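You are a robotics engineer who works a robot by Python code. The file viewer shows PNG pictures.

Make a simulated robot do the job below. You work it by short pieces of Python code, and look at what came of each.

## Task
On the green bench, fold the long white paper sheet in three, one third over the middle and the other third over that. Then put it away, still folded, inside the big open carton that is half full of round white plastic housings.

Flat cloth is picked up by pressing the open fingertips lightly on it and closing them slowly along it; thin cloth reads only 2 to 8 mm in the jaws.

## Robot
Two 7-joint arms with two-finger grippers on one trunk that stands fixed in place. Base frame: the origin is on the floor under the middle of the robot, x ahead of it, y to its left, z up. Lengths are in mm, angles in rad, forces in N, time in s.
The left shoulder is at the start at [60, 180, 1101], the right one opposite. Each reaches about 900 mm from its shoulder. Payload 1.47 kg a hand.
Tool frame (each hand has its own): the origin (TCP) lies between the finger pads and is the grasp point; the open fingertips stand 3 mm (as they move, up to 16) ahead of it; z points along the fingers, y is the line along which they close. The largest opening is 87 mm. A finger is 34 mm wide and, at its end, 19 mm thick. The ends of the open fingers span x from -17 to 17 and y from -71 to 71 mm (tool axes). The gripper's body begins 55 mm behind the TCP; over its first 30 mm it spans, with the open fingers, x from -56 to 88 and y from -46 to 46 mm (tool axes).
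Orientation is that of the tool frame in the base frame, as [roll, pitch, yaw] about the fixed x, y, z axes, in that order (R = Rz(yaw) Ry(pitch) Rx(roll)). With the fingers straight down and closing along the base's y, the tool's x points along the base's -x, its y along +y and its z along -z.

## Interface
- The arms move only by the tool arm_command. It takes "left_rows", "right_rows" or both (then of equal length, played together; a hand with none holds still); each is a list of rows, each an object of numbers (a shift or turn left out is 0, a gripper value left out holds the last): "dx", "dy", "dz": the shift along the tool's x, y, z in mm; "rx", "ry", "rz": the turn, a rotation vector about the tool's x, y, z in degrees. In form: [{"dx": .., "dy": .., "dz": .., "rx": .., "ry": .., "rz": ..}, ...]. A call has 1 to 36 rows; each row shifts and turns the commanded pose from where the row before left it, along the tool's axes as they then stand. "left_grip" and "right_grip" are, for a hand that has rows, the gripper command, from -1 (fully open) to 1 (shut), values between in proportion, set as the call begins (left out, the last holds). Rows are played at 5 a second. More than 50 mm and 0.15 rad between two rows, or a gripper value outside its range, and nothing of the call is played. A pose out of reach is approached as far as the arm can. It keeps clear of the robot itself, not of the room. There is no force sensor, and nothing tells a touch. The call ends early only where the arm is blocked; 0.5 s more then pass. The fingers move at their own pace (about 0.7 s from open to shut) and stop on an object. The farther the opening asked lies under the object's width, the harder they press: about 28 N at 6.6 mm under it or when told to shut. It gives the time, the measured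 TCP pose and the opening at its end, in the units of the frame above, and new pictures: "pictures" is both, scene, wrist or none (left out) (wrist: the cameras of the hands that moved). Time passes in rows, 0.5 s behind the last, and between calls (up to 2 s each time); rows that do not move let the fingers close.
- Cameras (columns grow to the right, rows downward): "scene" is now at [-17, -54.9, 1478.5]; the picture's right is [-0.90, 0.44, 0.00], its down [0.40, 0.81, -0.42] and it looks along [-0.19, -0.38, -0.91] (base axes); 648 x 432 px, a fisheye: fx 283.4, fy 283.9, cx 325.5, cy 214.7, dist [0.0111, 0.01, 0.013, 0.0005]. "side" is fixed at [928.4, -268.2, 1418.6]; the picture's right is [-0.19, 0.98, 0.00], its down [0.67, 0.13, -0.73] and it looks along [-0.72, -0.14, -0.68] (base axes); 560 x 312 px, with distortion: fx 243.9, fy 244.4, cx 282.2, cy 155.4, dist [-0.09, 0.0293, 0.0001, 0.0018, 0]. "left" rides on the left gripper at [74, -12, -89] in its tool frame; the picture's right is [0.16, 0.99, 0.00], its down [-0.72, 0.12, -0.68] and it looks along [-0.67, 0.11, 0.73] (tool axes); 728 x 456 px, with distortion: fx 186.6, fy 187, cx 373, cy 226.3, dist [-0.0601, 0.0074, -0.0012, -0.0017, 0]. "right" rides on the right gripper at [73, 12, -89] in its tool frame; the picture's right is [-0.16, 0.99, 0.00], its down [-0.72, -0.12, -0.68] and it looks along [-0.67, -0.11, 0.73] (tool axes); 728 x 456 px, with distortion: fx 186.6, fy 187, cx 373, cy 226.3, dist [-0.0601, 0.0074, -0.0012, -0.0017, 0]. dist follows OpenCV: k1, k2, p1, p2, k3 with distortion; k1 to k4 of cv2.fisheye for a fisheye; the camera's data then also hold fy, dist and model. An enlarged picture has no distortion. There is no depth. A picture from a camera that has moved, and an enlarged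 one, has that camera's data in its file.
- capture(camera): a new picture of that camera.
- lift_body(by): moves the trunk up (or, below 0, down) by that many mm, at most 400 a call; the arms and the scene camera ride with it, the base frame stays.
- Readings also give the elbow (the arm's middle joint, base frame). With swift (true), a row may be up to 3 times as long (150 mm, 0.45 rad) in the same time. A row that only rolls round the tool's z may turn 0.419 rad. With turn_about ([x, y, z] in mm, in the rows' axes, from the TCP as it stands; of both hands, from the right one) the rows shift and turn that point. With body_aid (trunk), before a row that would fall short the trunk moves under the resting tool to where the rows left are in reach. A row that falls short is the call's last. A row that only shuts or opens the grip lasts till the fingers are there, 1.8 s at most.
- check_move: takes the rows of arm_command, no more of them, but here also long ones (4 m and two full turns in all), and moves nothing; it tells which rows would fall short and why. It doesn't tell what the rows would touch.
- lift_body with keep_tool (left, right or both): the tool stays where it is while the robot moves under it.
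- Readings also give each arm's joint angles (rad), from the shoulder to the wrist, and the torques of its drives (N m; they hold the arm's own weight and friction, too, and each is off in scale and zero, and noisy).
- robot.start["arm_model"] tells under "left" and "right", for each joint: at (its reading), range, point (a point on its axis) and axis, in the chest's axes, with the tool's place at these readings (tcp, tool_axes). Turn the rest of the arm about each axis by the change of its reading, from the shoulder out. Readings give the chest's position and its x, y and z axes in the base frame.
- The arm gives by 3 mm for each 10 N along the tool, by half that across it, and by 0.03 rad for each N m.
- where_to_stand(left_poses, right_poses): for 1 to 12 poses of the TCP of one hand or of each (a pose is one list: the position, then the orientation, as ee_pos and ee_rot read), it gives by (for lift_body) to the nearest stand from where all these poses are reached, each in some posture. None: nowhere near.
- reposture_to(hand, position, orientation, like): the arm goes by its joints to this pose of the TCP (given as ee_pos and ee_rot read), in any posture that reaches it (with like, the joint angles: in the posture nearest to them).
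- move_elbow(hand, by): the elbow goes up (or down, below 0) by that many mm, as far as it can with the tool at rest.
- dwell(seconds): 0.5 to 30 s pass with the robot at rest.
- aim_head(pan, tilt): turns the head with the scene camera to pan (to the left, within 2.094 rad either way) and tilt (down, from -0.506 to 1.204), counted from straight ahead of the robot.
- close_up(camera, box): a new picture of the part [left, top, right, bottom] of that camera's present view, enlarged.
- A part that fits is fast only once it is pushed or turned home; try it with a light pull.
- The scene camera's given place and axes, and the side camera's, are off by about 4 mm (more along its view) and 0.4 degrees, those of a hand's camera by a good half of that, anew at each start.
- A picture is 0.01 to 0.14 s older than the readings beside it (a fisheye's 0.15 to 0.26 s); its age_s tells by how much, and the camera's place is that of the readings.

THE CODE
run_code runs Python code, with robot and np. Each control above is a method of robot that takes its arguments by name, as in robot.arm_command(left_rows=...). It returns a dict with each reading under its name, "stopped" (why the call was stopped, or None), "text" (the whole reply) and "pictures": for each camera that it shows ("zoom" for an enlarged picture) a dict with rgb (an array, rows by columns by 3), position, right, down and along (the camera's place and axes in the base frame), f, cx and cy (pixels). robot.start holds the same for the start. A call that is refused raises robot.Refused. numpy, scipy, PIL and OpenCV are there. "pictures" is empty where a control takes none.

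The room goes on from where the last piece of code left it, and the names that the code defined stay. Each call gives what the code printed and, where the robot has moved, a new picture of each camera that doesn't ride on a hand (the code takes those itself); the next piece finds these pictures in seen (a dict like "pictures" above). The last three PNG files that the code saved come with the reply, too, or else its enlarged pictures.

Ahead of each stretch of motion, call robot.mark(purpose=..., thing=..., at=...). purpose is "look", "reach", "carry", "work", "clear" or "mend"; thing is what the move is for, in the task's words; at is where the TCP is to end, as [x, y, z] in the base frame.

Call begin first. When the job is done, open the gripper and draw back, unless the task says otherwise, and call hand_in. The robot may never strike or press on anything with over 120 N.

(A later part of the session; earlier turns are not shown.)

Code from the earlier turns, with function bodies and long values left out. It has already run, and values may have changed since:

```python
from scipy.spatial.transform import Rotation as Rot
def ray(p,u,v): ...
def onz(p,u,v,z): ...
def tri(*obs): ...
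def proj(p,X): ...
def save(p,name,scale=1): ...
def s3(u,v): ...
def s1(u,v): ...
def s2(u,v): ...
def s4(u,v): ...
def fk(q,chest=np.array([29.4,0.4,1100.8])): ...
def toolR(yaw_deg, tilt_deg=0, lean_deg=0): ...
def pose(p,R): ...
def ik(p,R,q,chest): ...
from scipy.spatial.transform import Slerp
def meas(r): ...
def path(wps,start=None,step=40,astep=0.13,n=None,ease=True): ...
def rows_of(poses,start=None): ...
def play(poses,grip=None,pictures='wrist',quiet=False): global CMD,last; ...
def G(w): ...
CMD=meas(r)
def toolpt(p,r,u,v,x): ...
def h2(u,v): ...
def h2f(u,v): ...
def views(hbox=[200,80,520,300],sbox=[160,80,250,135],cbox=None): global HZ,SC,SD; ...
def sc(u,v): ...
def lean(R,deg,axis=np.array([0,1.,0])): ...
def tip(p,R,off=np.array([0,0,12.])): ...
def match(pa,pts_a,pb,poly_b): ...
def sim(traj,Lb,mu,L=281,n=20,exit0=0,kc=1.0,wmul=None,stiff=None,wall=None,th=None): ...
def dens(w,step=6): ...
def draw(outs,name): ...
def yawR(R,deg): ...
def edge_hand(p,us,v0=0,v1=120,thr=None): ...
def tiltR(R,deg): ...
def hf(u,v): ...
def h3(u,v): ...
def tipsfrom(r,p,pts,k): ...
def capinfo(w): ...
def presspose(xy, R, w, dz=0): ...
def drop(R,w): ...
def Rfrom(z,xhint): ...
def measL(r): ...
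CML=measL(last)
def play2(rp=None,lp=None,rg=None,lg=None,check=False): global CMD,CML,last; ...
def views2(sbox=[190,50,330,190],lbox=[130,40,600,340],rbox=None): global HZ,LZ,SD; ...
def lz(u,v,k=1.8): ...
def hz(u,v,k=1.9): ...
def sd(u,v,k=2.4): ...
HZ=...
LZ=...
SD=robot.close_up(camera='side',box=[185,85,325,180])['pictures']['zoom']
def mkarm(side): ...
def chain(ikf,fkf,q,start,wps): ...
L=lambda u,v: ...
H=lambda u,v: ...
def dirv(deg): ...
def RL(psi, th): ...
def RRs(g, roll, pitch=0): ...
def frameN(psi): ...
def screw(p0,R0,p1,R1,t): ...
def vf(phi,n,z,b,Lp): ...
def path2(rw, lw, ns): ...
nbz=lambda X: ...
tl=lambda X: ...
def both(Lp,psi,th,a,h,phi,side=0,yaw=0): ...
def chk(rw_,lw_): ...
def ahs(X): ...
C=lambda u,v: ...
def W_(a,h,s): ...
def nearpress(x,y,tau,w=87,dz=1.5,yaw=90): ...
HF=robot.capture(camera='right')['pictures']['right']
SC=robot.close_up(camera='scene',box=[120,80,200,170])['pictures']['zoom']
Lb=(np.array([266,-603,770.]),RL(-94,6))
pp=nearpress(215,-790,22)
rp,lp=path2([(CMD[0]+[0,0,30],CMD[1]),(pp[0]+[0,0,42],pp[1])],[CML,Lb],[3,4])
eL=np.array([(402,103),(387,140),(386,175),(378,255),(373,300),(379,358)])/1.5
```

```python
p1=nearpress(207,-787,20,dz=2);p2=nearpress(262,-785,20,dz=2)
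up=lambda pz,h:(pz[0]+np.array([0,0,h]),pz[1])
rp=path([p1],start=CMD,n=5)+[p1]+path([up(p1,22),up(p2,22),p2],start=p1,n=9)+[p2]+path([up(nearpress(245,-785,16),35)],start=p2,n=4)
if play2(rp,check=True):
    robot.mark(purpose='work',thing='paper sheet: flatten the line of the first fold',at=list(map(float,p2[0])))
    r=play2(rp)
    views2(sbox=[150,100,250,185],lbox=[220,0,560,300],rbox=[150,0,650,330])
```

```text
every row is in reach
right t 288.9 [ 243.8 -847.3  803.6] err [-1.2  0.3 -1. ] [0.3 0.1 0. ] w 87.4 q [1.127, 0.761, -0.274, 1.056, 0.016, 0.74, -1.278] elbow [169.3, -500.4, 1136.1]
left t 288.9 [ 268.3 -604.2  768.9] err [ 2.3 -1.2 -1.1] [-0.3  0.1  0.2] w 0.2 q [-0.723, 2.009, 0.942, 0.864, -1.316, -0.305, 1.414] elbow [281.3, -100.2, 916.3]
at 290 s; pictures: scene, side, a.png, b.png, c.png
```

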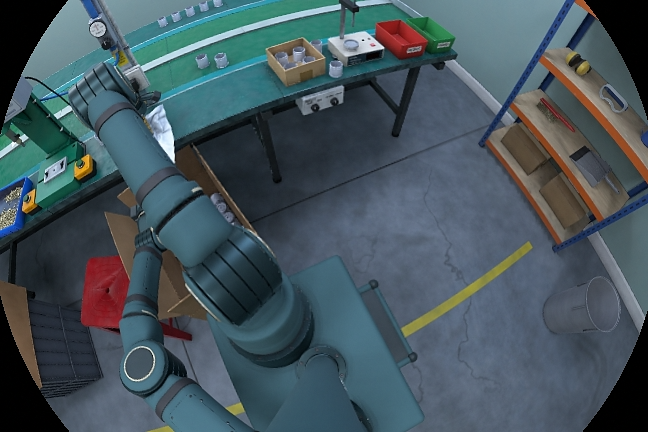

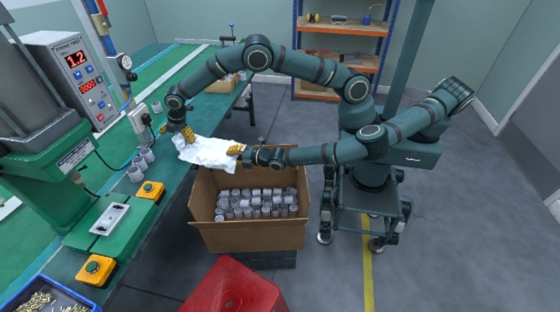

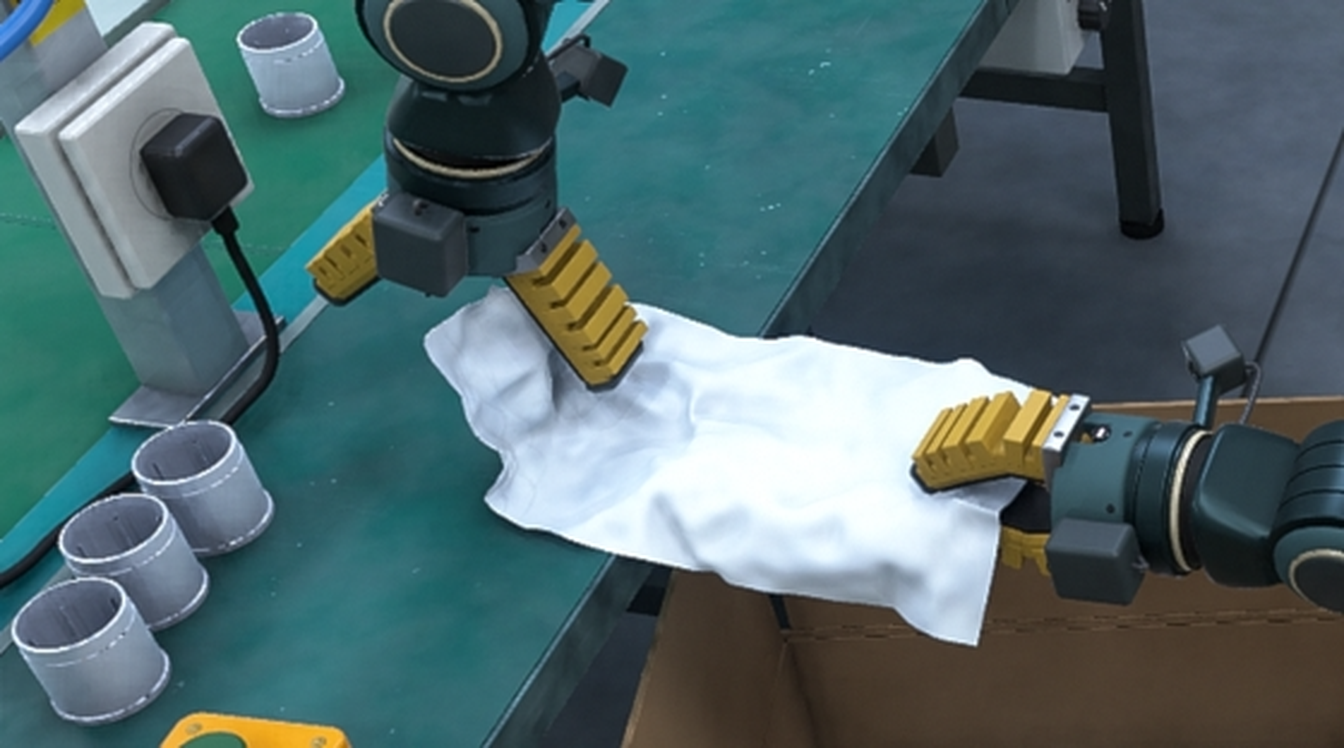

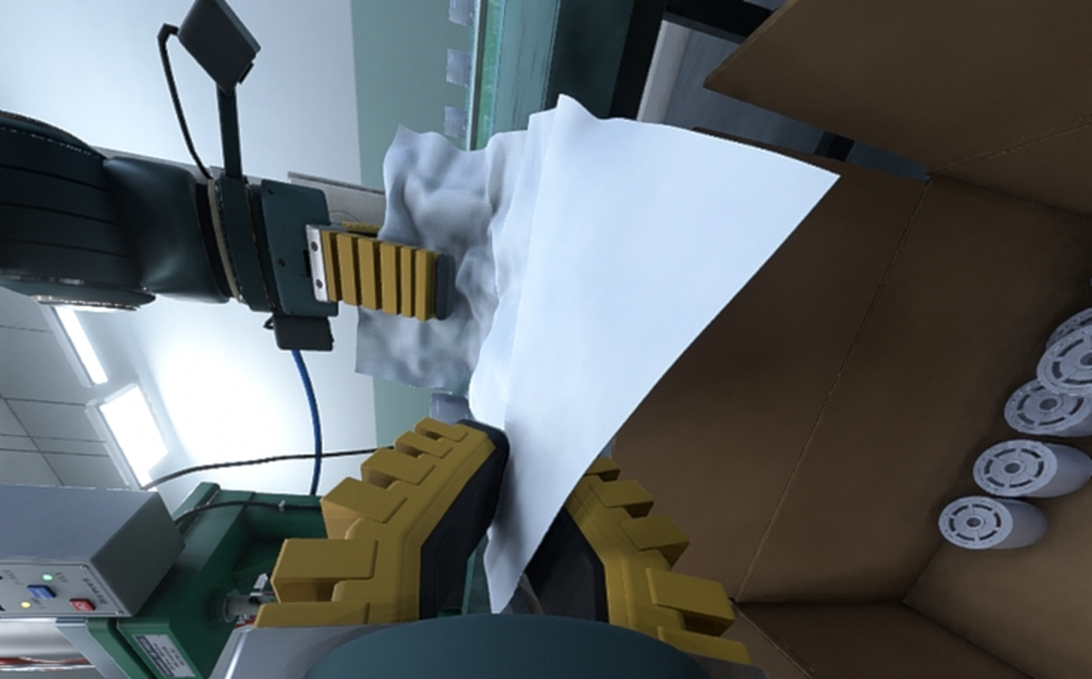

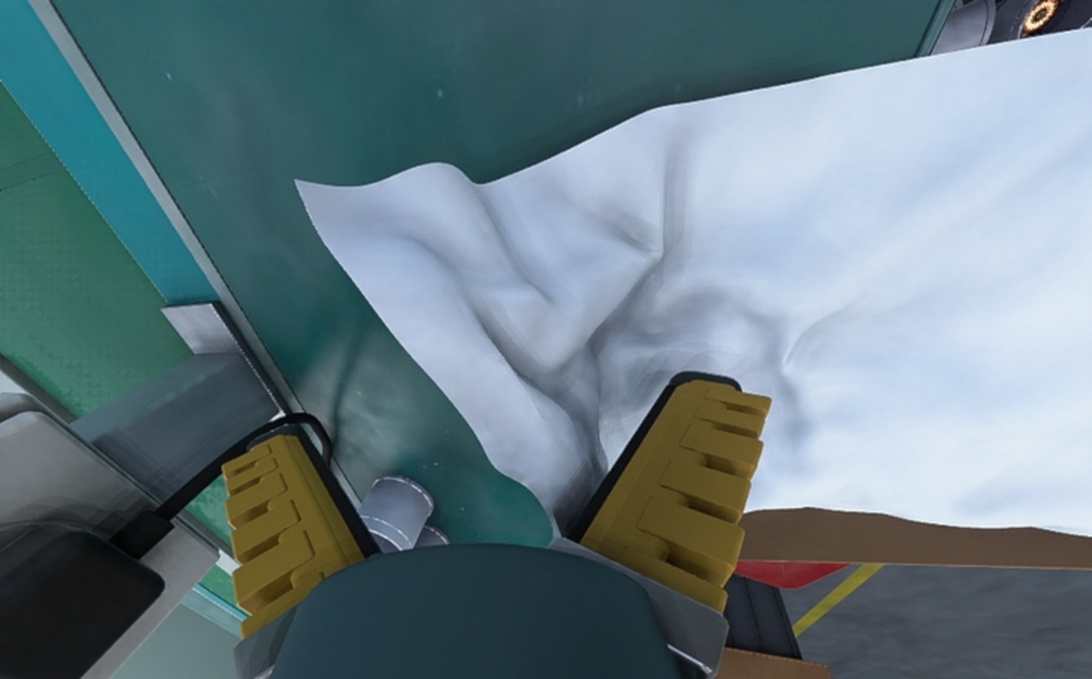

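```python
p,R=meas(r)
NF=tri(sd(425,338),L(357,372));NB=tri(H(295,180),L(400,125));print('NF',NF,'NB',NB,np.linalg.norm(NF[0]-NB[0]))
eL=np.array([(400,125),(384,165),(386,200),(375,240),(360,310),(357,372)])/1.5
for X,e in match(HZ,np.array([(325,245),(400,340),(470,425),(497,468),(535,492),(555,535)])/1.5,LZ,eL): print('end',X,e,(proj(SD,X)*2.4).round())
print('front',[onz(*sd(u,v),753).round() for u,v in [(485,500),(525,528),(570,540),(615,557)]])
print('back',[onz(*H(u,v),754).round() for u,v in [(485,183),(560,152),(655,108),(800,82),(920,58)]])
print('buckle',onz(*H(657,252),757))
print('centre flap',tri(H(555,370),L(465,235)))
```

```text
NF (array([ 311.8, -815.4,  851.8]), [0.3, 0.3]) NB (array([ 168.2, -865. ,  822.8]), [0.3, 0.3]) 154.6677729845491
end [ 177.6 -860.8  827.2] [0.0, 0.0] [[499. 198.]]
end [ 193.4 -849.4  831.4] [0.0, 0.0] [[502. 212.]]
end [ 212.5 -838.9  831.9] [0.0, 0.0] [[502. 236.]]
end [ 222.  -833.4  834.8] [0.1, 0.1] [[501. 244.]]
end [ 227.8 -825.   835.8] [0.0, 0.0] [[511. 251.]]
end [ 239.3 -820.4  838.6] [0.0, 0.0] [[506. 262.]]
front [array([ 310., -820.,  753.]), array([ 324., -792.,  753.]), array([ 328., -768.,  753.]), array([ 334., -743.,  753.])]
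back [array([ 177., -852.,  754.]), array([ 174., -828.,  754.]), array([ 169., -805.,  754.]), array([ 170., -774.,  754.]), array([ 170., -753.,  754.])]
buckle [ 200.77946395 -798.97424107  757.        ]
centre flap (array([ 221.2, -827.2,  780.5]), [5.5, 5.5])
at 290 s; pictures: none, as the robot has not moved
```

```python
ex=np.array([-.94,-.30,-.16]);ex/=np.linalg.norm(ex);z0=np.array([0,-.17,-.985]);z0-=ex*(z0@ex);z0/=np.linalg.norm(z0)
RG=np.stack([ex,np.cross(z0,ex),z0],1);tg=tip([246,-816,793],RG,np.array([0,0,13.]));print(RG.round(2),tg[0])
rp=path([tg],start=CMD,n=3)+[tg]*3
if play2(rp,check=True):
    robot.mark(purpose='reach',thing='standing end third of the paper sheet',at=list(map(float,tg[0])))
    r=play2(rp[:3],rg=G(60))
    r=play2([tg]*3,rg=1)
    views2(sbox=[150,100,250,185],lbox=[220,0,560,300],rbox=[150,0,650,330])
```

```text
[[-0.94 -0.27  0.2 ]
 [-0.3   0.95 -0.11]
 [-0.16 -0.16 -0.97]] [ 243.39024089 -814.57211503  805.65505045]
every row is in reach
right t 293.7 [ 243.2 -815.5  804.5] err [-0.2 -0.9 -1.2] [ 0.1 -0.1  0.1] w 61.3 q [1.321, 0.702, -0.01, 1.129, 0.133, 0.824, -1.728] elbow [125.4, -507.4, 1152.7]
left t 293.7 [ 268.4 -604.2  768.9] err [ 2.4 -1.2 -1.1] [-0.3  0.1  0.2] w 0.2 q [-0.723, 2.009, 0.942, 0.864, -1.314, -0.305, 1.414] elbow [281.3, -100.2, 916.3]
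right t 295.3 [ 242.9 -815.4  804.4] err [-0.5 -0.8 -1.3] [ 0.2 -0.1  0.1] w 0.0 q [1.323, 0.702, -0.01, 1.127, 0.133, 0.826, -1.728] elbow [124.3, -509.2, 1148.4]
left t 295.3 [ 268.3 -604.2  769. ] err [ 2.3 -1.2 -1. ] [-0.3  0.1  0.2] w 0.2 q [-0.723, 2.009, 0.942, 0.864, -1.314, -0.305, 1.414] elbow [281.3, -100.2, 916.3]
at 297 s; pictures: scene, side, a.png, b.png, c.png
```

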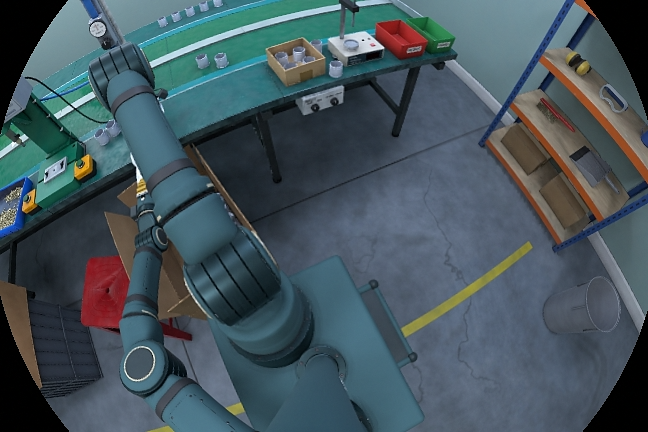

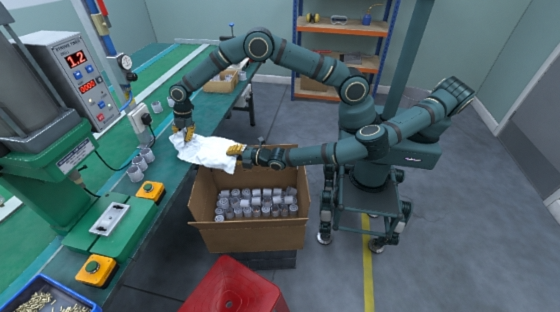

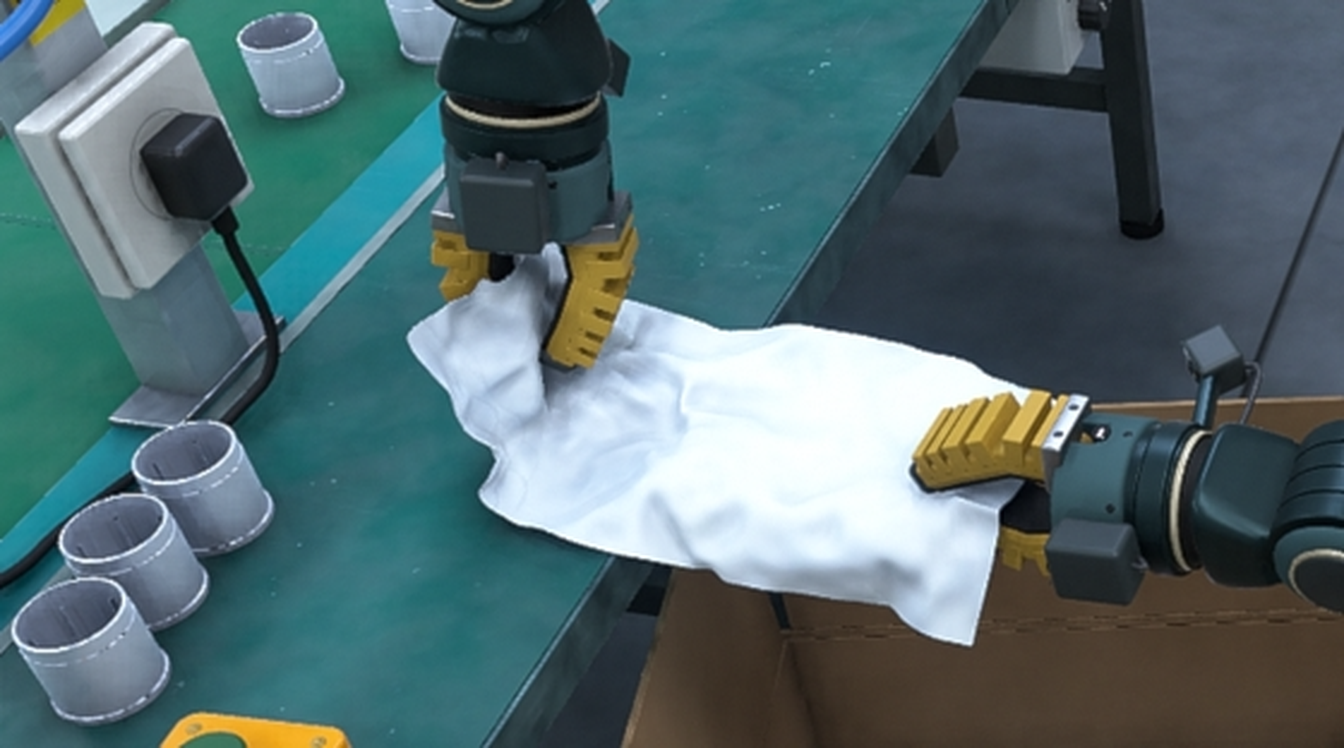

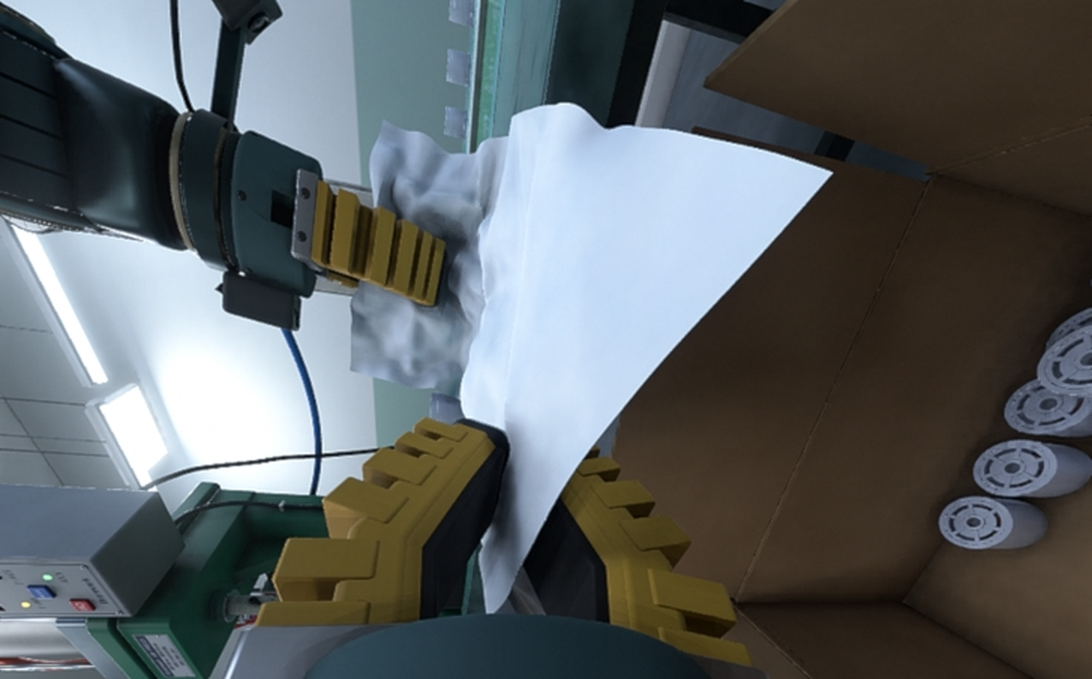

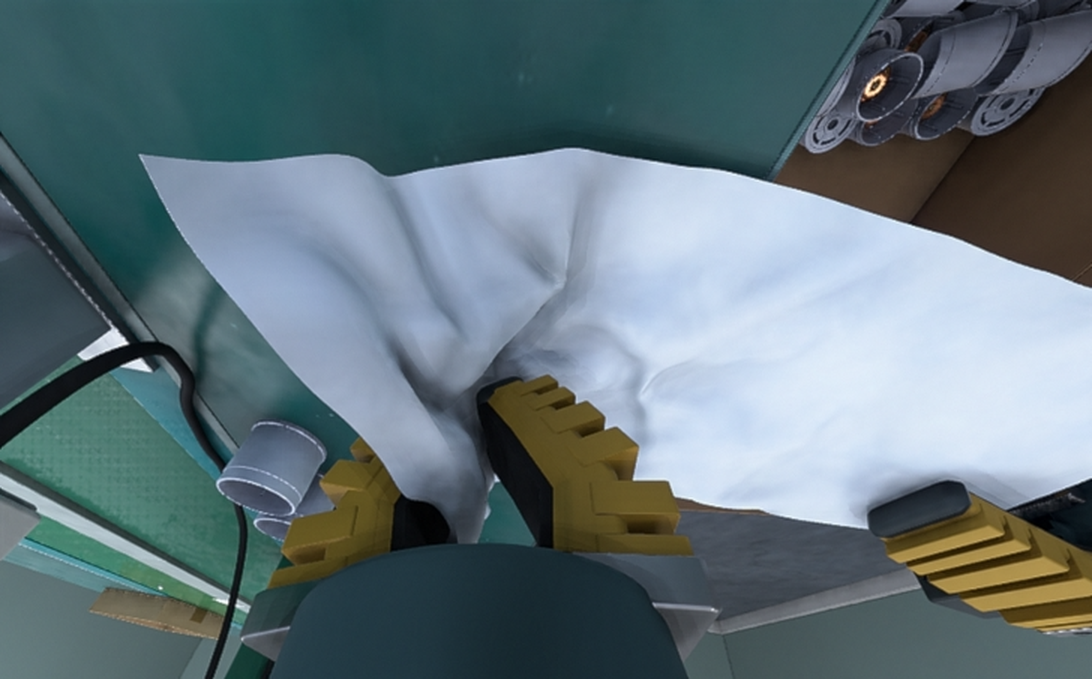

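```python
def foldpose(Ly,a,z,tau,yaw=87,x=None):
    Rr=toolR(yaw,0,-tau);return tip([x or 264-(a+13)*0.06,Ly-13-a,z],Rr,np.array([0,0,13.]))
Lf=(np.array([262,-643,770.]),RL(-93,7))
Lm=(np.array([263,-632,770.]),RL(-93.5,6.5))
Rm=Slerp([0,1],Rot.from_matrix([CMD[1],toolR(87,0,-45)]))
rw=[tip([248,-632-13-176,806],Rm([.38]).as_matrix()[0],np.array([0,0,13.])),tip([252,-643-13-148,808],Rm([.75]).as_matrix()[0],np.array([0,0,13.])),foldpose(-643,128,799,45)]
lw=[Lm,Lf,Lf]
rp,lp=path2(rw,lw,[4,4,3])
if play2(rp,lp,check=True):
    robot.mark(purpose='work',thing='paper sheet: fold the end third over the middle',at=list(map(float,foldpose(-643,123,778,52)[0])))
    r=play2(rp,lp)
    views2(sbox=[150,100,250,185],lbox=[220,0,560,300],rbox=[150,0,650,330])
    play2([foldpose(-643,123,778,52)],[Lf],check=True)
```

```text
every row is in reach
right t 302.0 [ 254.6 -776.   808.8] err [-1.4 -1.2  0.6] [ 0.2  0.4 -0. ] w 0.0 q [0.489, 0.731, -0.944, 1.754, 0.129, -0.127, -1.037] elbow [274.6, -406.5, 1186.5]
left t 302.0 [ 263.9 -644.7  769.4] err [ 1.9 -1.7 -0.6] [-0.4 -0.3  0. ] w 0.2 q [-1.018, 2.054, 0.73, 0.421, -1.573, -0.353, 2.068] elbow [201.9, -148.0, 913.5]
every row is in reach
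at 304 s; pictures: scene, side, a.png, b.png, c.png
```

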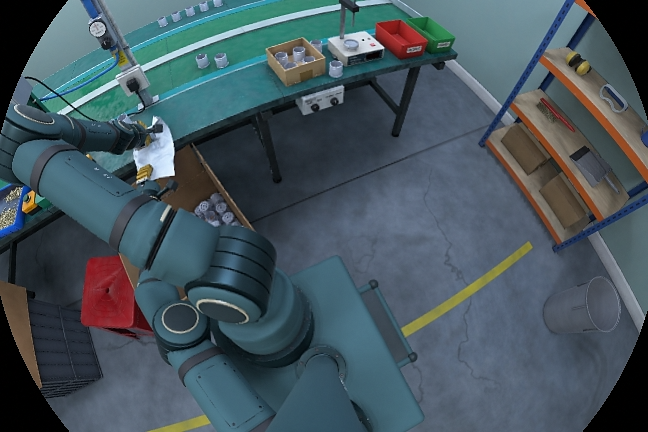

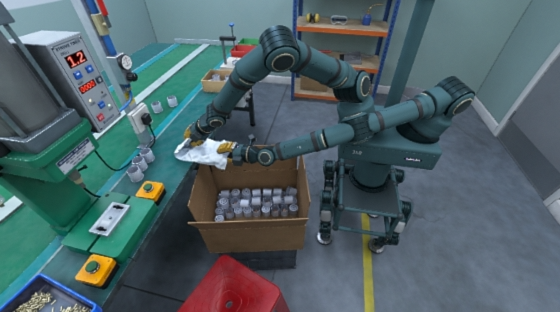

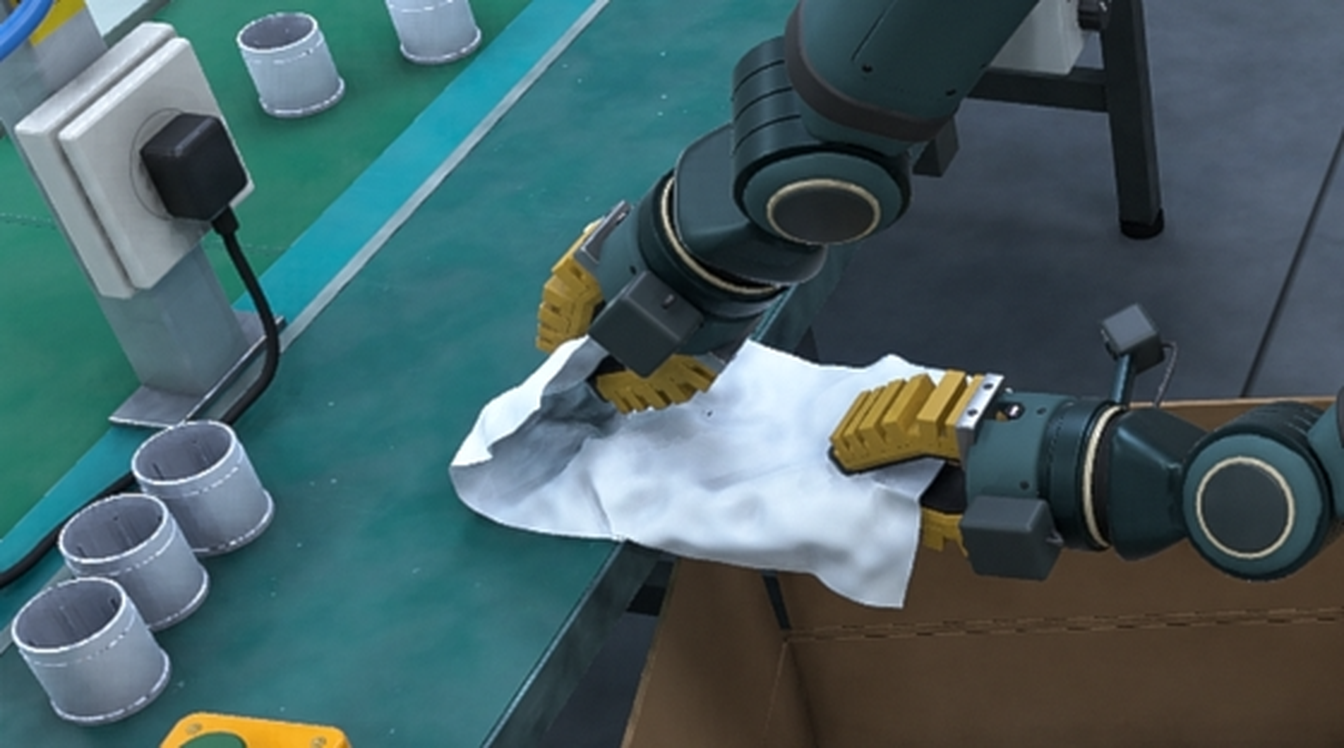

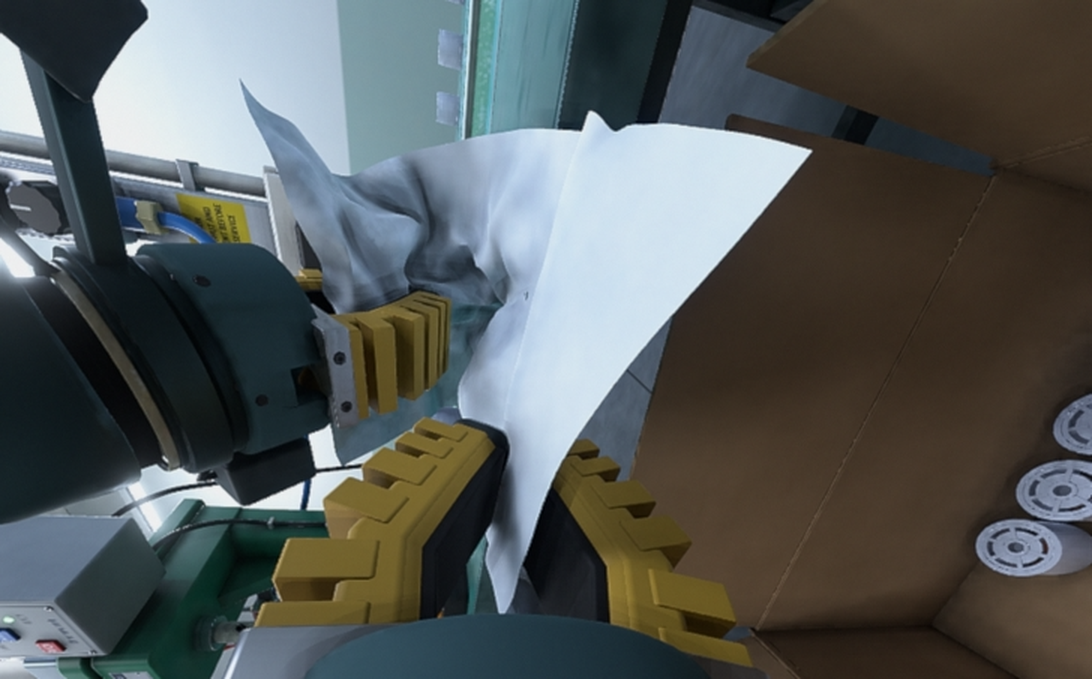

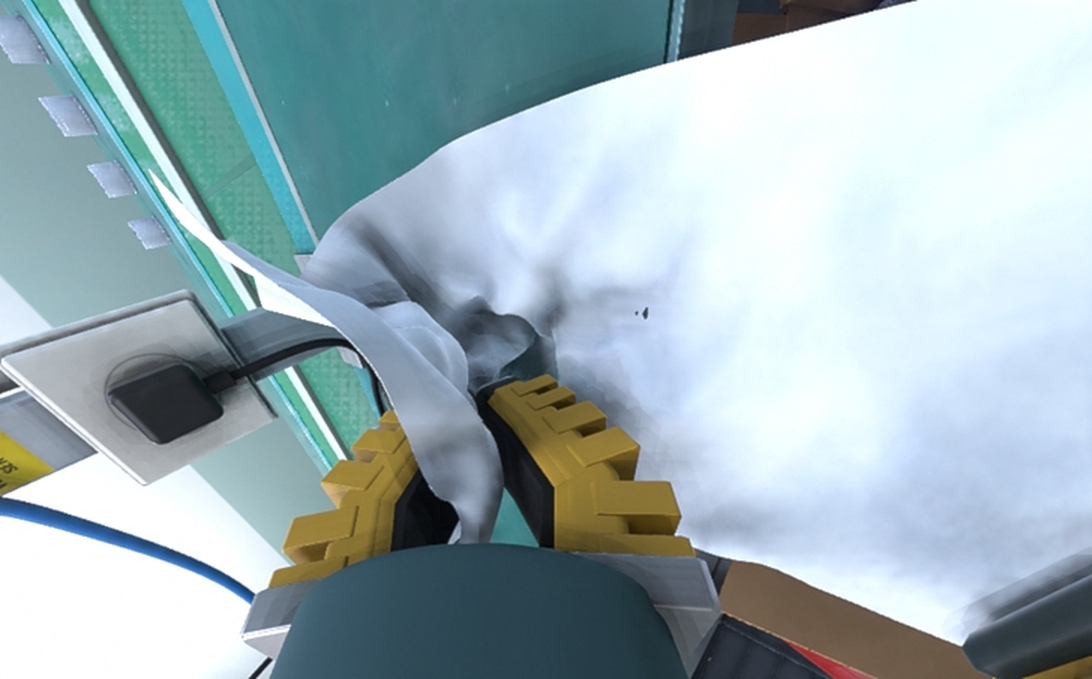

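```python
NB=tri(H(148,168),L(240,80));print('NB',NB)
NF=tri(sd(590,337),L(342,465));print('NF',NF, tri(sd(555,360),L(342,465)))
print('apex front',[onz(*sd(450,468),z).round() for z in (765,780,795)])
print('apex back',[onz(*H(315,250),z).round() for z in (765,780,795)],tri(H(315,250),L(350,175)),tri(H(355,205),L(400,157)))
print('front',[onz(*sd(u,v),753).round() for u,v in [(470,508),(530,532),(620,540)]])
print('back',[onz(*H(u,v),754).round() for u,v in [(440,148),(550,102),(665,64)]])
SC=robot.close_up(camera='scene',box=[115,100,205,200])['pictures']['zoom'];save(SC,'d.png',1.5)
S2=robot.close_up(camera='side',box=[165,125,235,175])['pictures']['zoom'];save(S2,'e.png',2.4)
```

```text
NB (array([ 179.6, -745.6,  856.3]), [0.1, 0.1])
NF (array([ 310.9, -738.4,  848.3]), [11.5, 11.5]) (array([ 321.5, -749.8,  847.9]), [7.1, 7.1])
apex front [array([ 304., -837.,  765.]), array([ 319., -824.,  780.]), array([ 333., -811.,  795.])]
apex back [array([ 200., -959.,  765.]), array([ 198., -919.,  780.]), array([ 195., -880.,  795.])] (array([ 193.9, -785.7,  831.3]), [4.0, 4.0]) (array([ 186.3, -800.1,  811.1]), [1.9, 1.9])
front [array([ 317., -824.,  753.]), array([ 326., -789.,  753.]), array([ 323., -746.,  753.])]
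back [array([ 174., -831.,  754.]), array([ 173., -782.,  754.]), array([ 174., -751.,  754.])]
at 307 s; pictures: d.png, e.png
```

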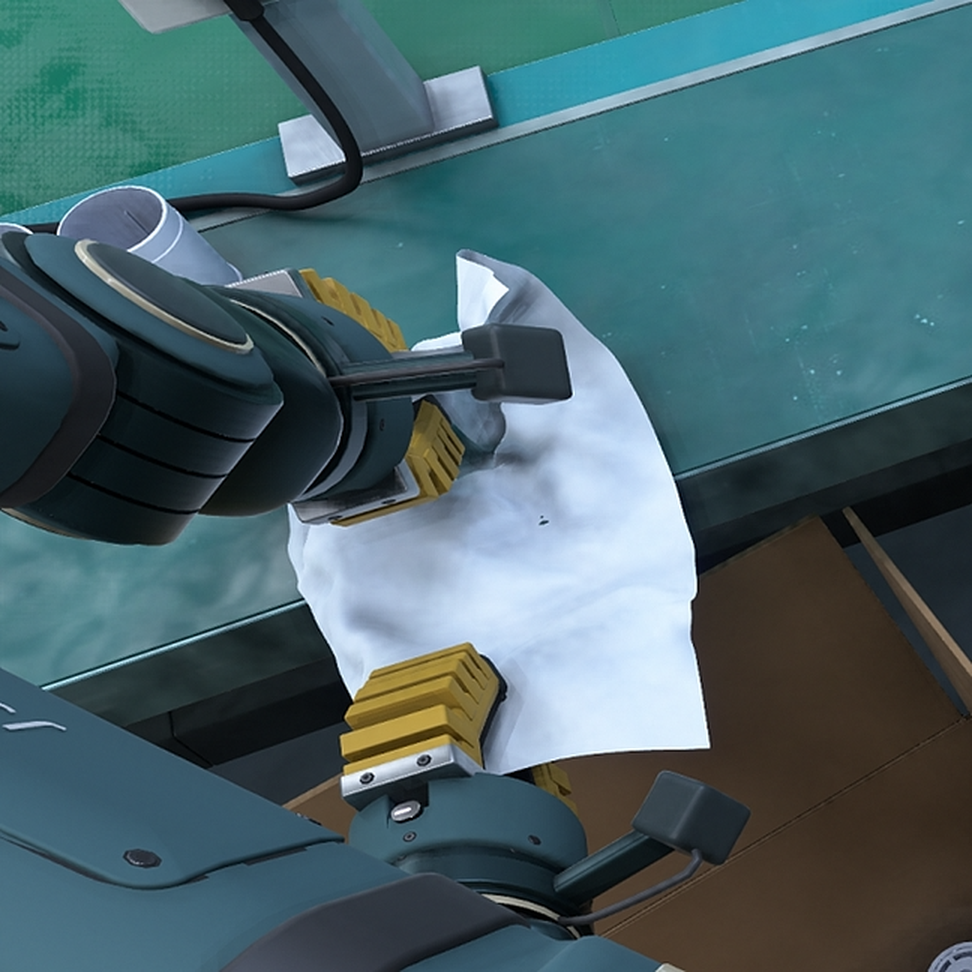

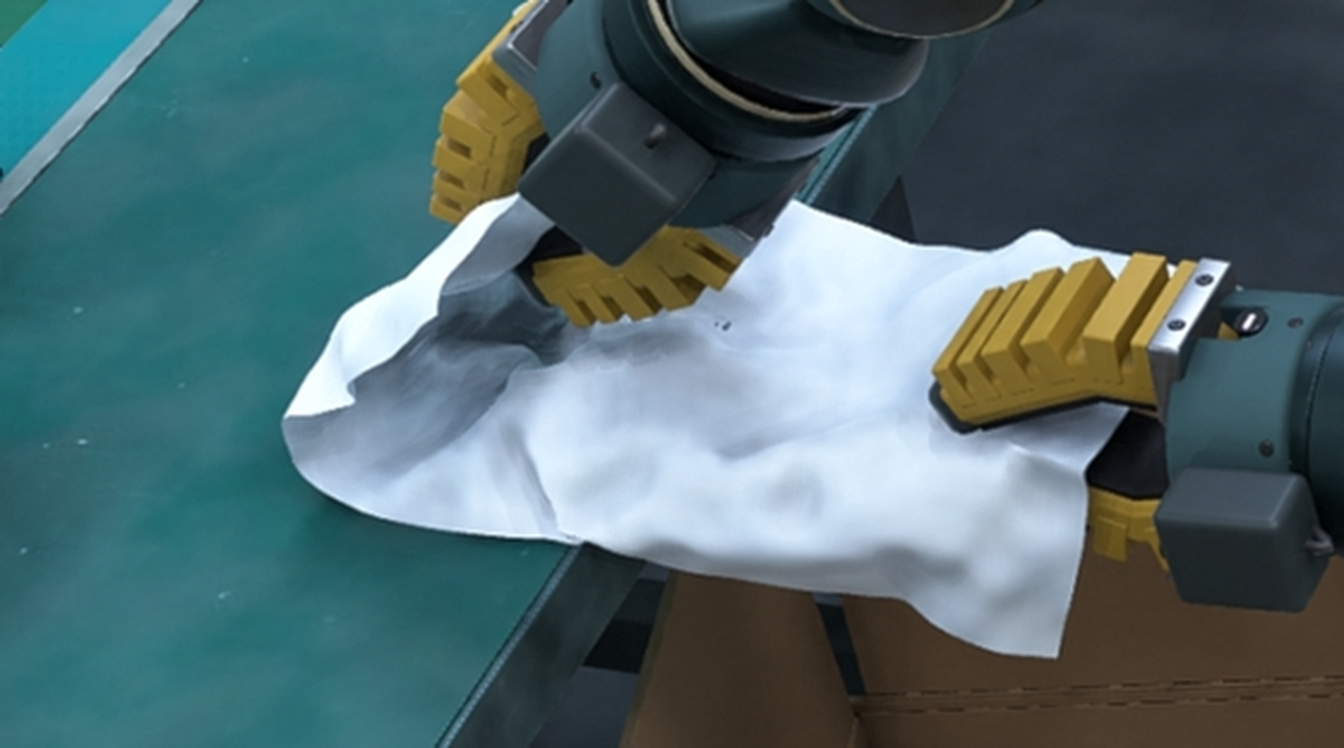

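```python
fp=foldpose(-643,127,777,54)
rp=path([fp],start=CMD,n=5)
if play2(rp,check=True):
    r=play2(rp)
    views2(sbox=[165,125,235,175],lbox=[220,0,560,300],rbox=[150,0,650,330])
    SC=robot.close_up(camera='scene',box=[115,100,205,200])['pictures']['zoom'];save(SC,'b.png',1.5)
```

```text
every row is in reach
right t 310.6 [ 253.5 -770.7  785.4] err [-2.7  1.8  0.8] [ 0.6  0.3 -0.1] w 0.0 q [0.443, 0.867, -1.007, 1.806, 0.262, -0.346, -1.028] elbow [312.1, -397.9, 1155.5]
left t 310.6 [ 264.1 -644.7  769.5] err [ 2.1 -1.7 -0.5] [-0.5 -0.2  0.1] w 0.2 q [-1.019, 2.056, 0.728, 0.417, -1.573, -0.353, 2.072] elbow [201.9, -148.0, 913.5]
at 313 s; pictures: scene, side, a.png, c.png, b.png
```

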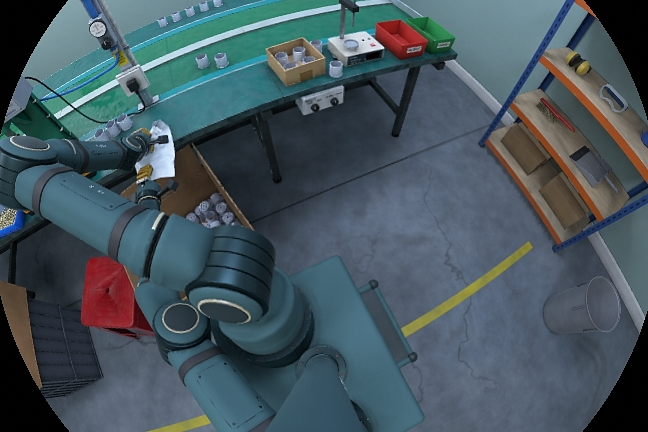

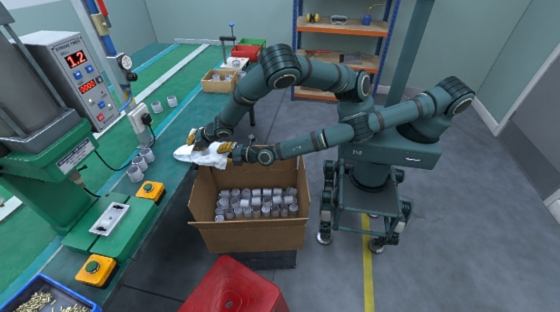

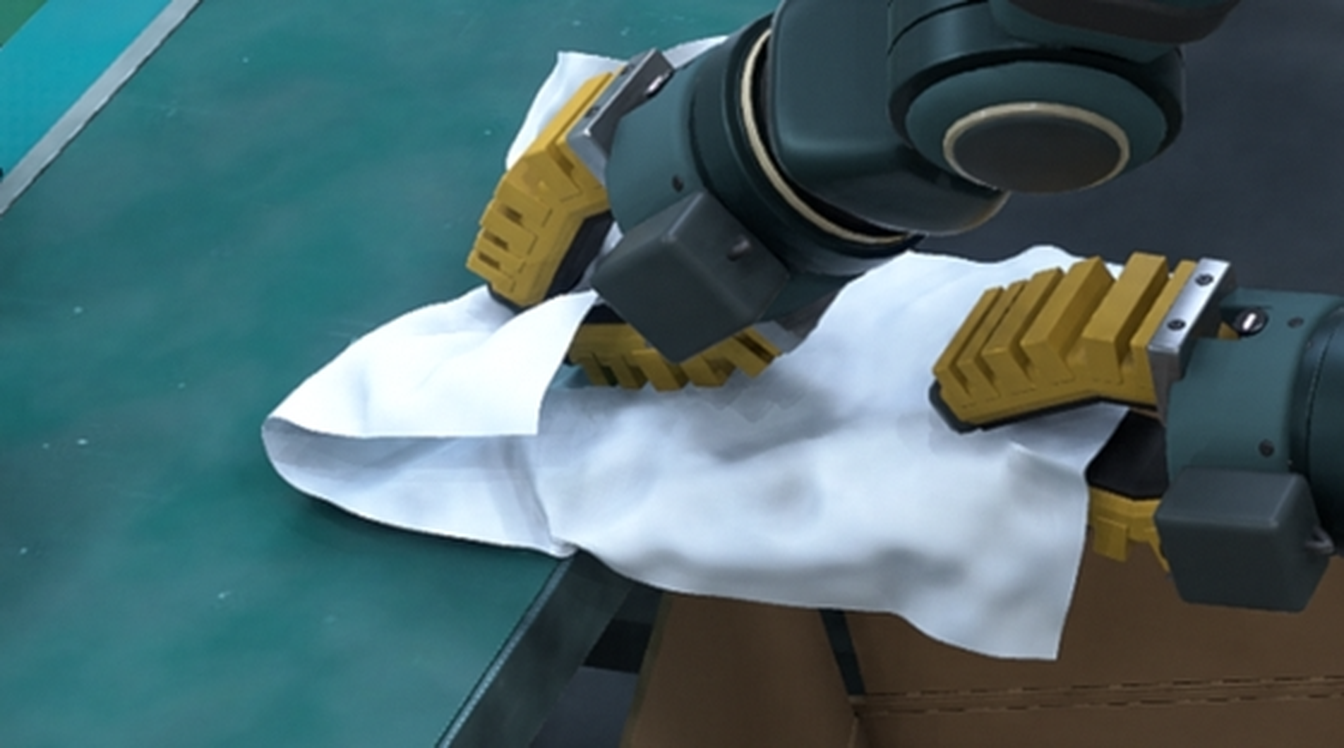

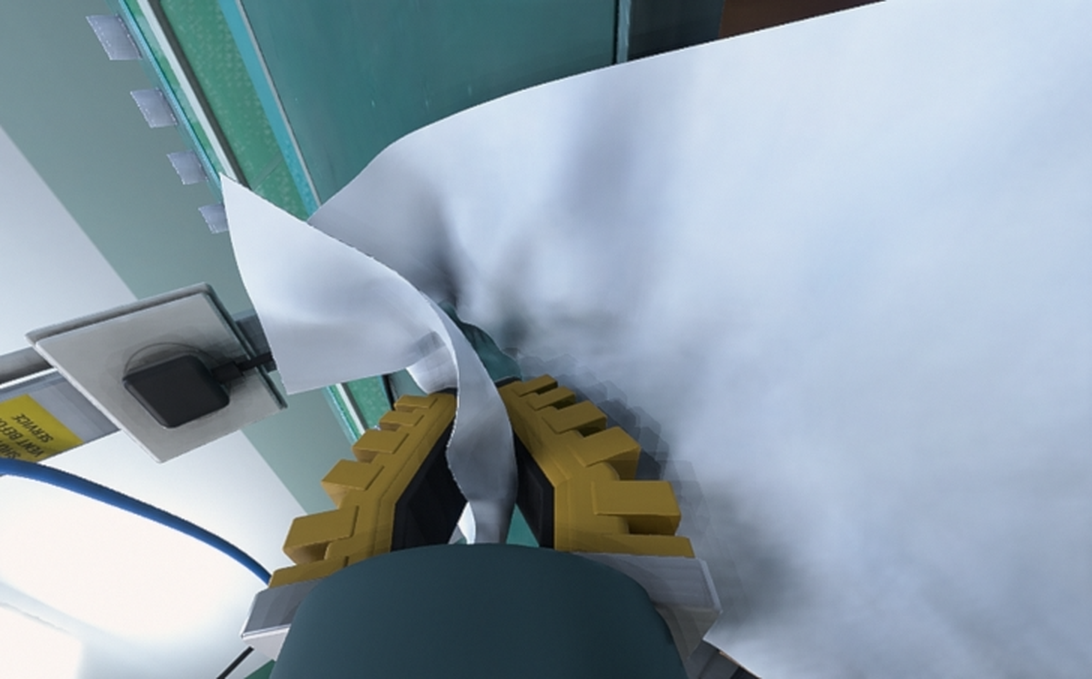

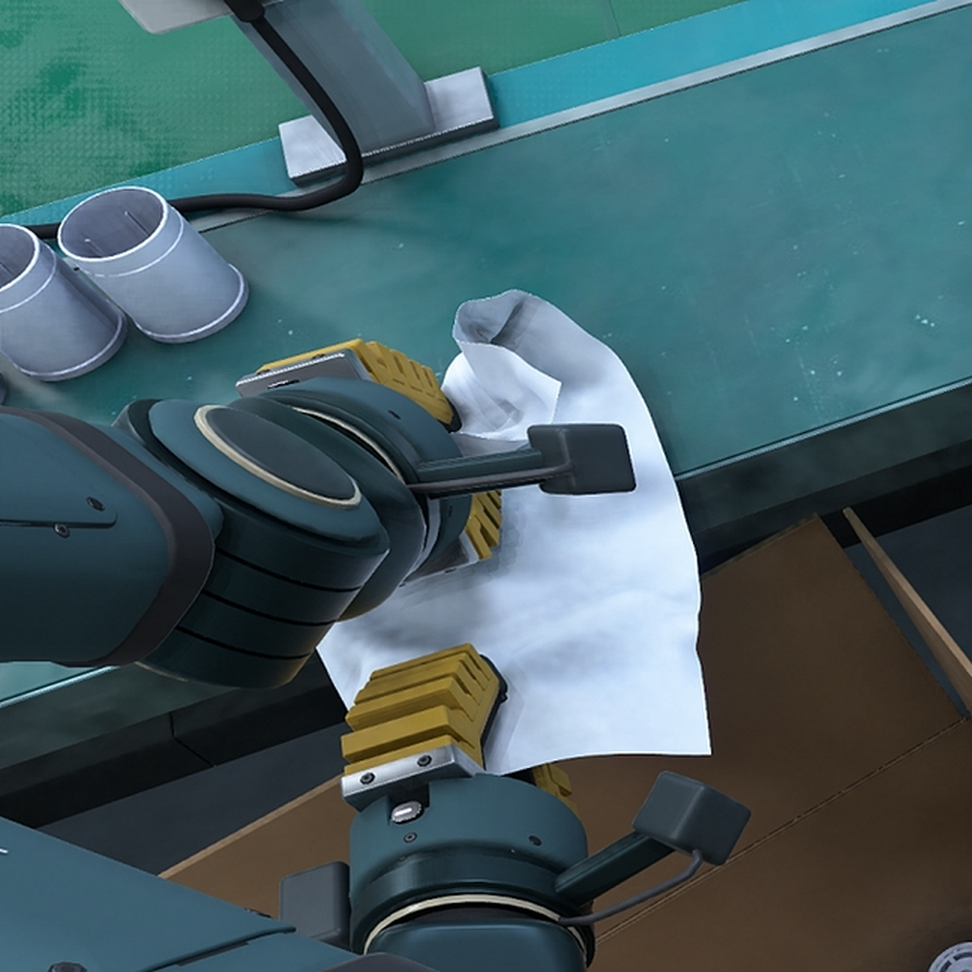

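```python
save(LZ,'a.png',1.5)
C=lambda u,v:(SC,u/1.5,v/1.5)
print('a',tri(H(220,172),sd(558,52)),tri(H(220,172),C(462,342)),tri(H(220,172),C(560,383)))
print('b',tri(H(288,393),C(560,383)),tri(H(288,393),sd(720,37)),tri(H(288,393),sd(558,52)))
print('NF',[onz(*sd(536,434),z).round() for z in (780,795,810)])
```

```text
a (array([ 178.2, -804.9,  811.9]), [8.1, 8.1]) (array([ 192.6, -759.3,  832.6]), [17.4, 17.4]) (array([ 181.5, -743.6,  825.7]), [2.3, 2.3])
b (array([ 190.7, -735.4,  830.9]), [9.4, 9.4]) (array([ 201.5, -740.4,  831.4]), [1.1, 1.1]) (array([ 215.5, -781.8,  831.2]), [0.7, 0.7])
NF [array([ 311., -755.,  780.]), array([ 325., -743.,  795.]), array([ 340., -732.,  810.])]
at 313 s; pictures: a.png
```

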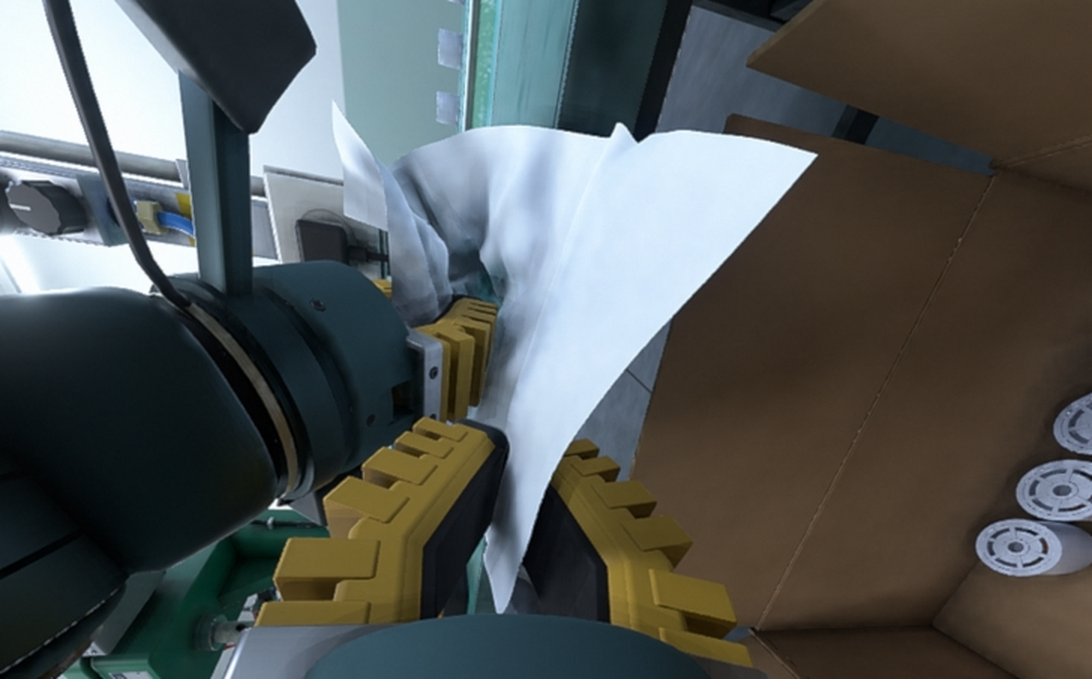

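```python
Rr=toolR(87,0,-42);w1=(np.array([255,-771,803.]),Rr);w2=(np.array([255,-772,822.]),toolR(87,0,-30))
rp=[CMD]+path([w1,w2],start=CMD,n=5,ease=False)
rp[0]=(CMD[0]+[0,0,3],CMD[1])
if play2(rp,check=True):
    robot.mark(purpose='clear',thing='end third of the paper sheet',at=list(map(float,w2[0])))
    r=play2(rp,rg=-1)
    views2(sbox=[165,120,235,175],lbox=[220,0,560,300],rbox=[150,0,650,330])
    SC=robot.close_up(camera='scene',box=[115,100,205,200])['pictures']['zoom']
```

```text
every row is in reach
right t 316.7 [ 253.1 -771.1  820. ] err [-1.9  0.9 -2. ] [ 0.3  0.5 -0.1] w 87.1 q [0.665, 0.593, -0.721, 1.628, 0.063, 0.236, -1.127] elbow [222.9, -426.1, 1215.2]
left t 316.7 [ 263.9 -644.8  769.4] err [ 1.9 -1.8 -0.6] [-0.4 -0.2  0. ] w 0.2 q [-1.019, 2.056, 0.726, 0.417, -1.574, -0.353, 2.072] elbow [201.9, -148.0, 913.5]
at 319 s; pictures: scene, side, a.png, b.png, c.png
```

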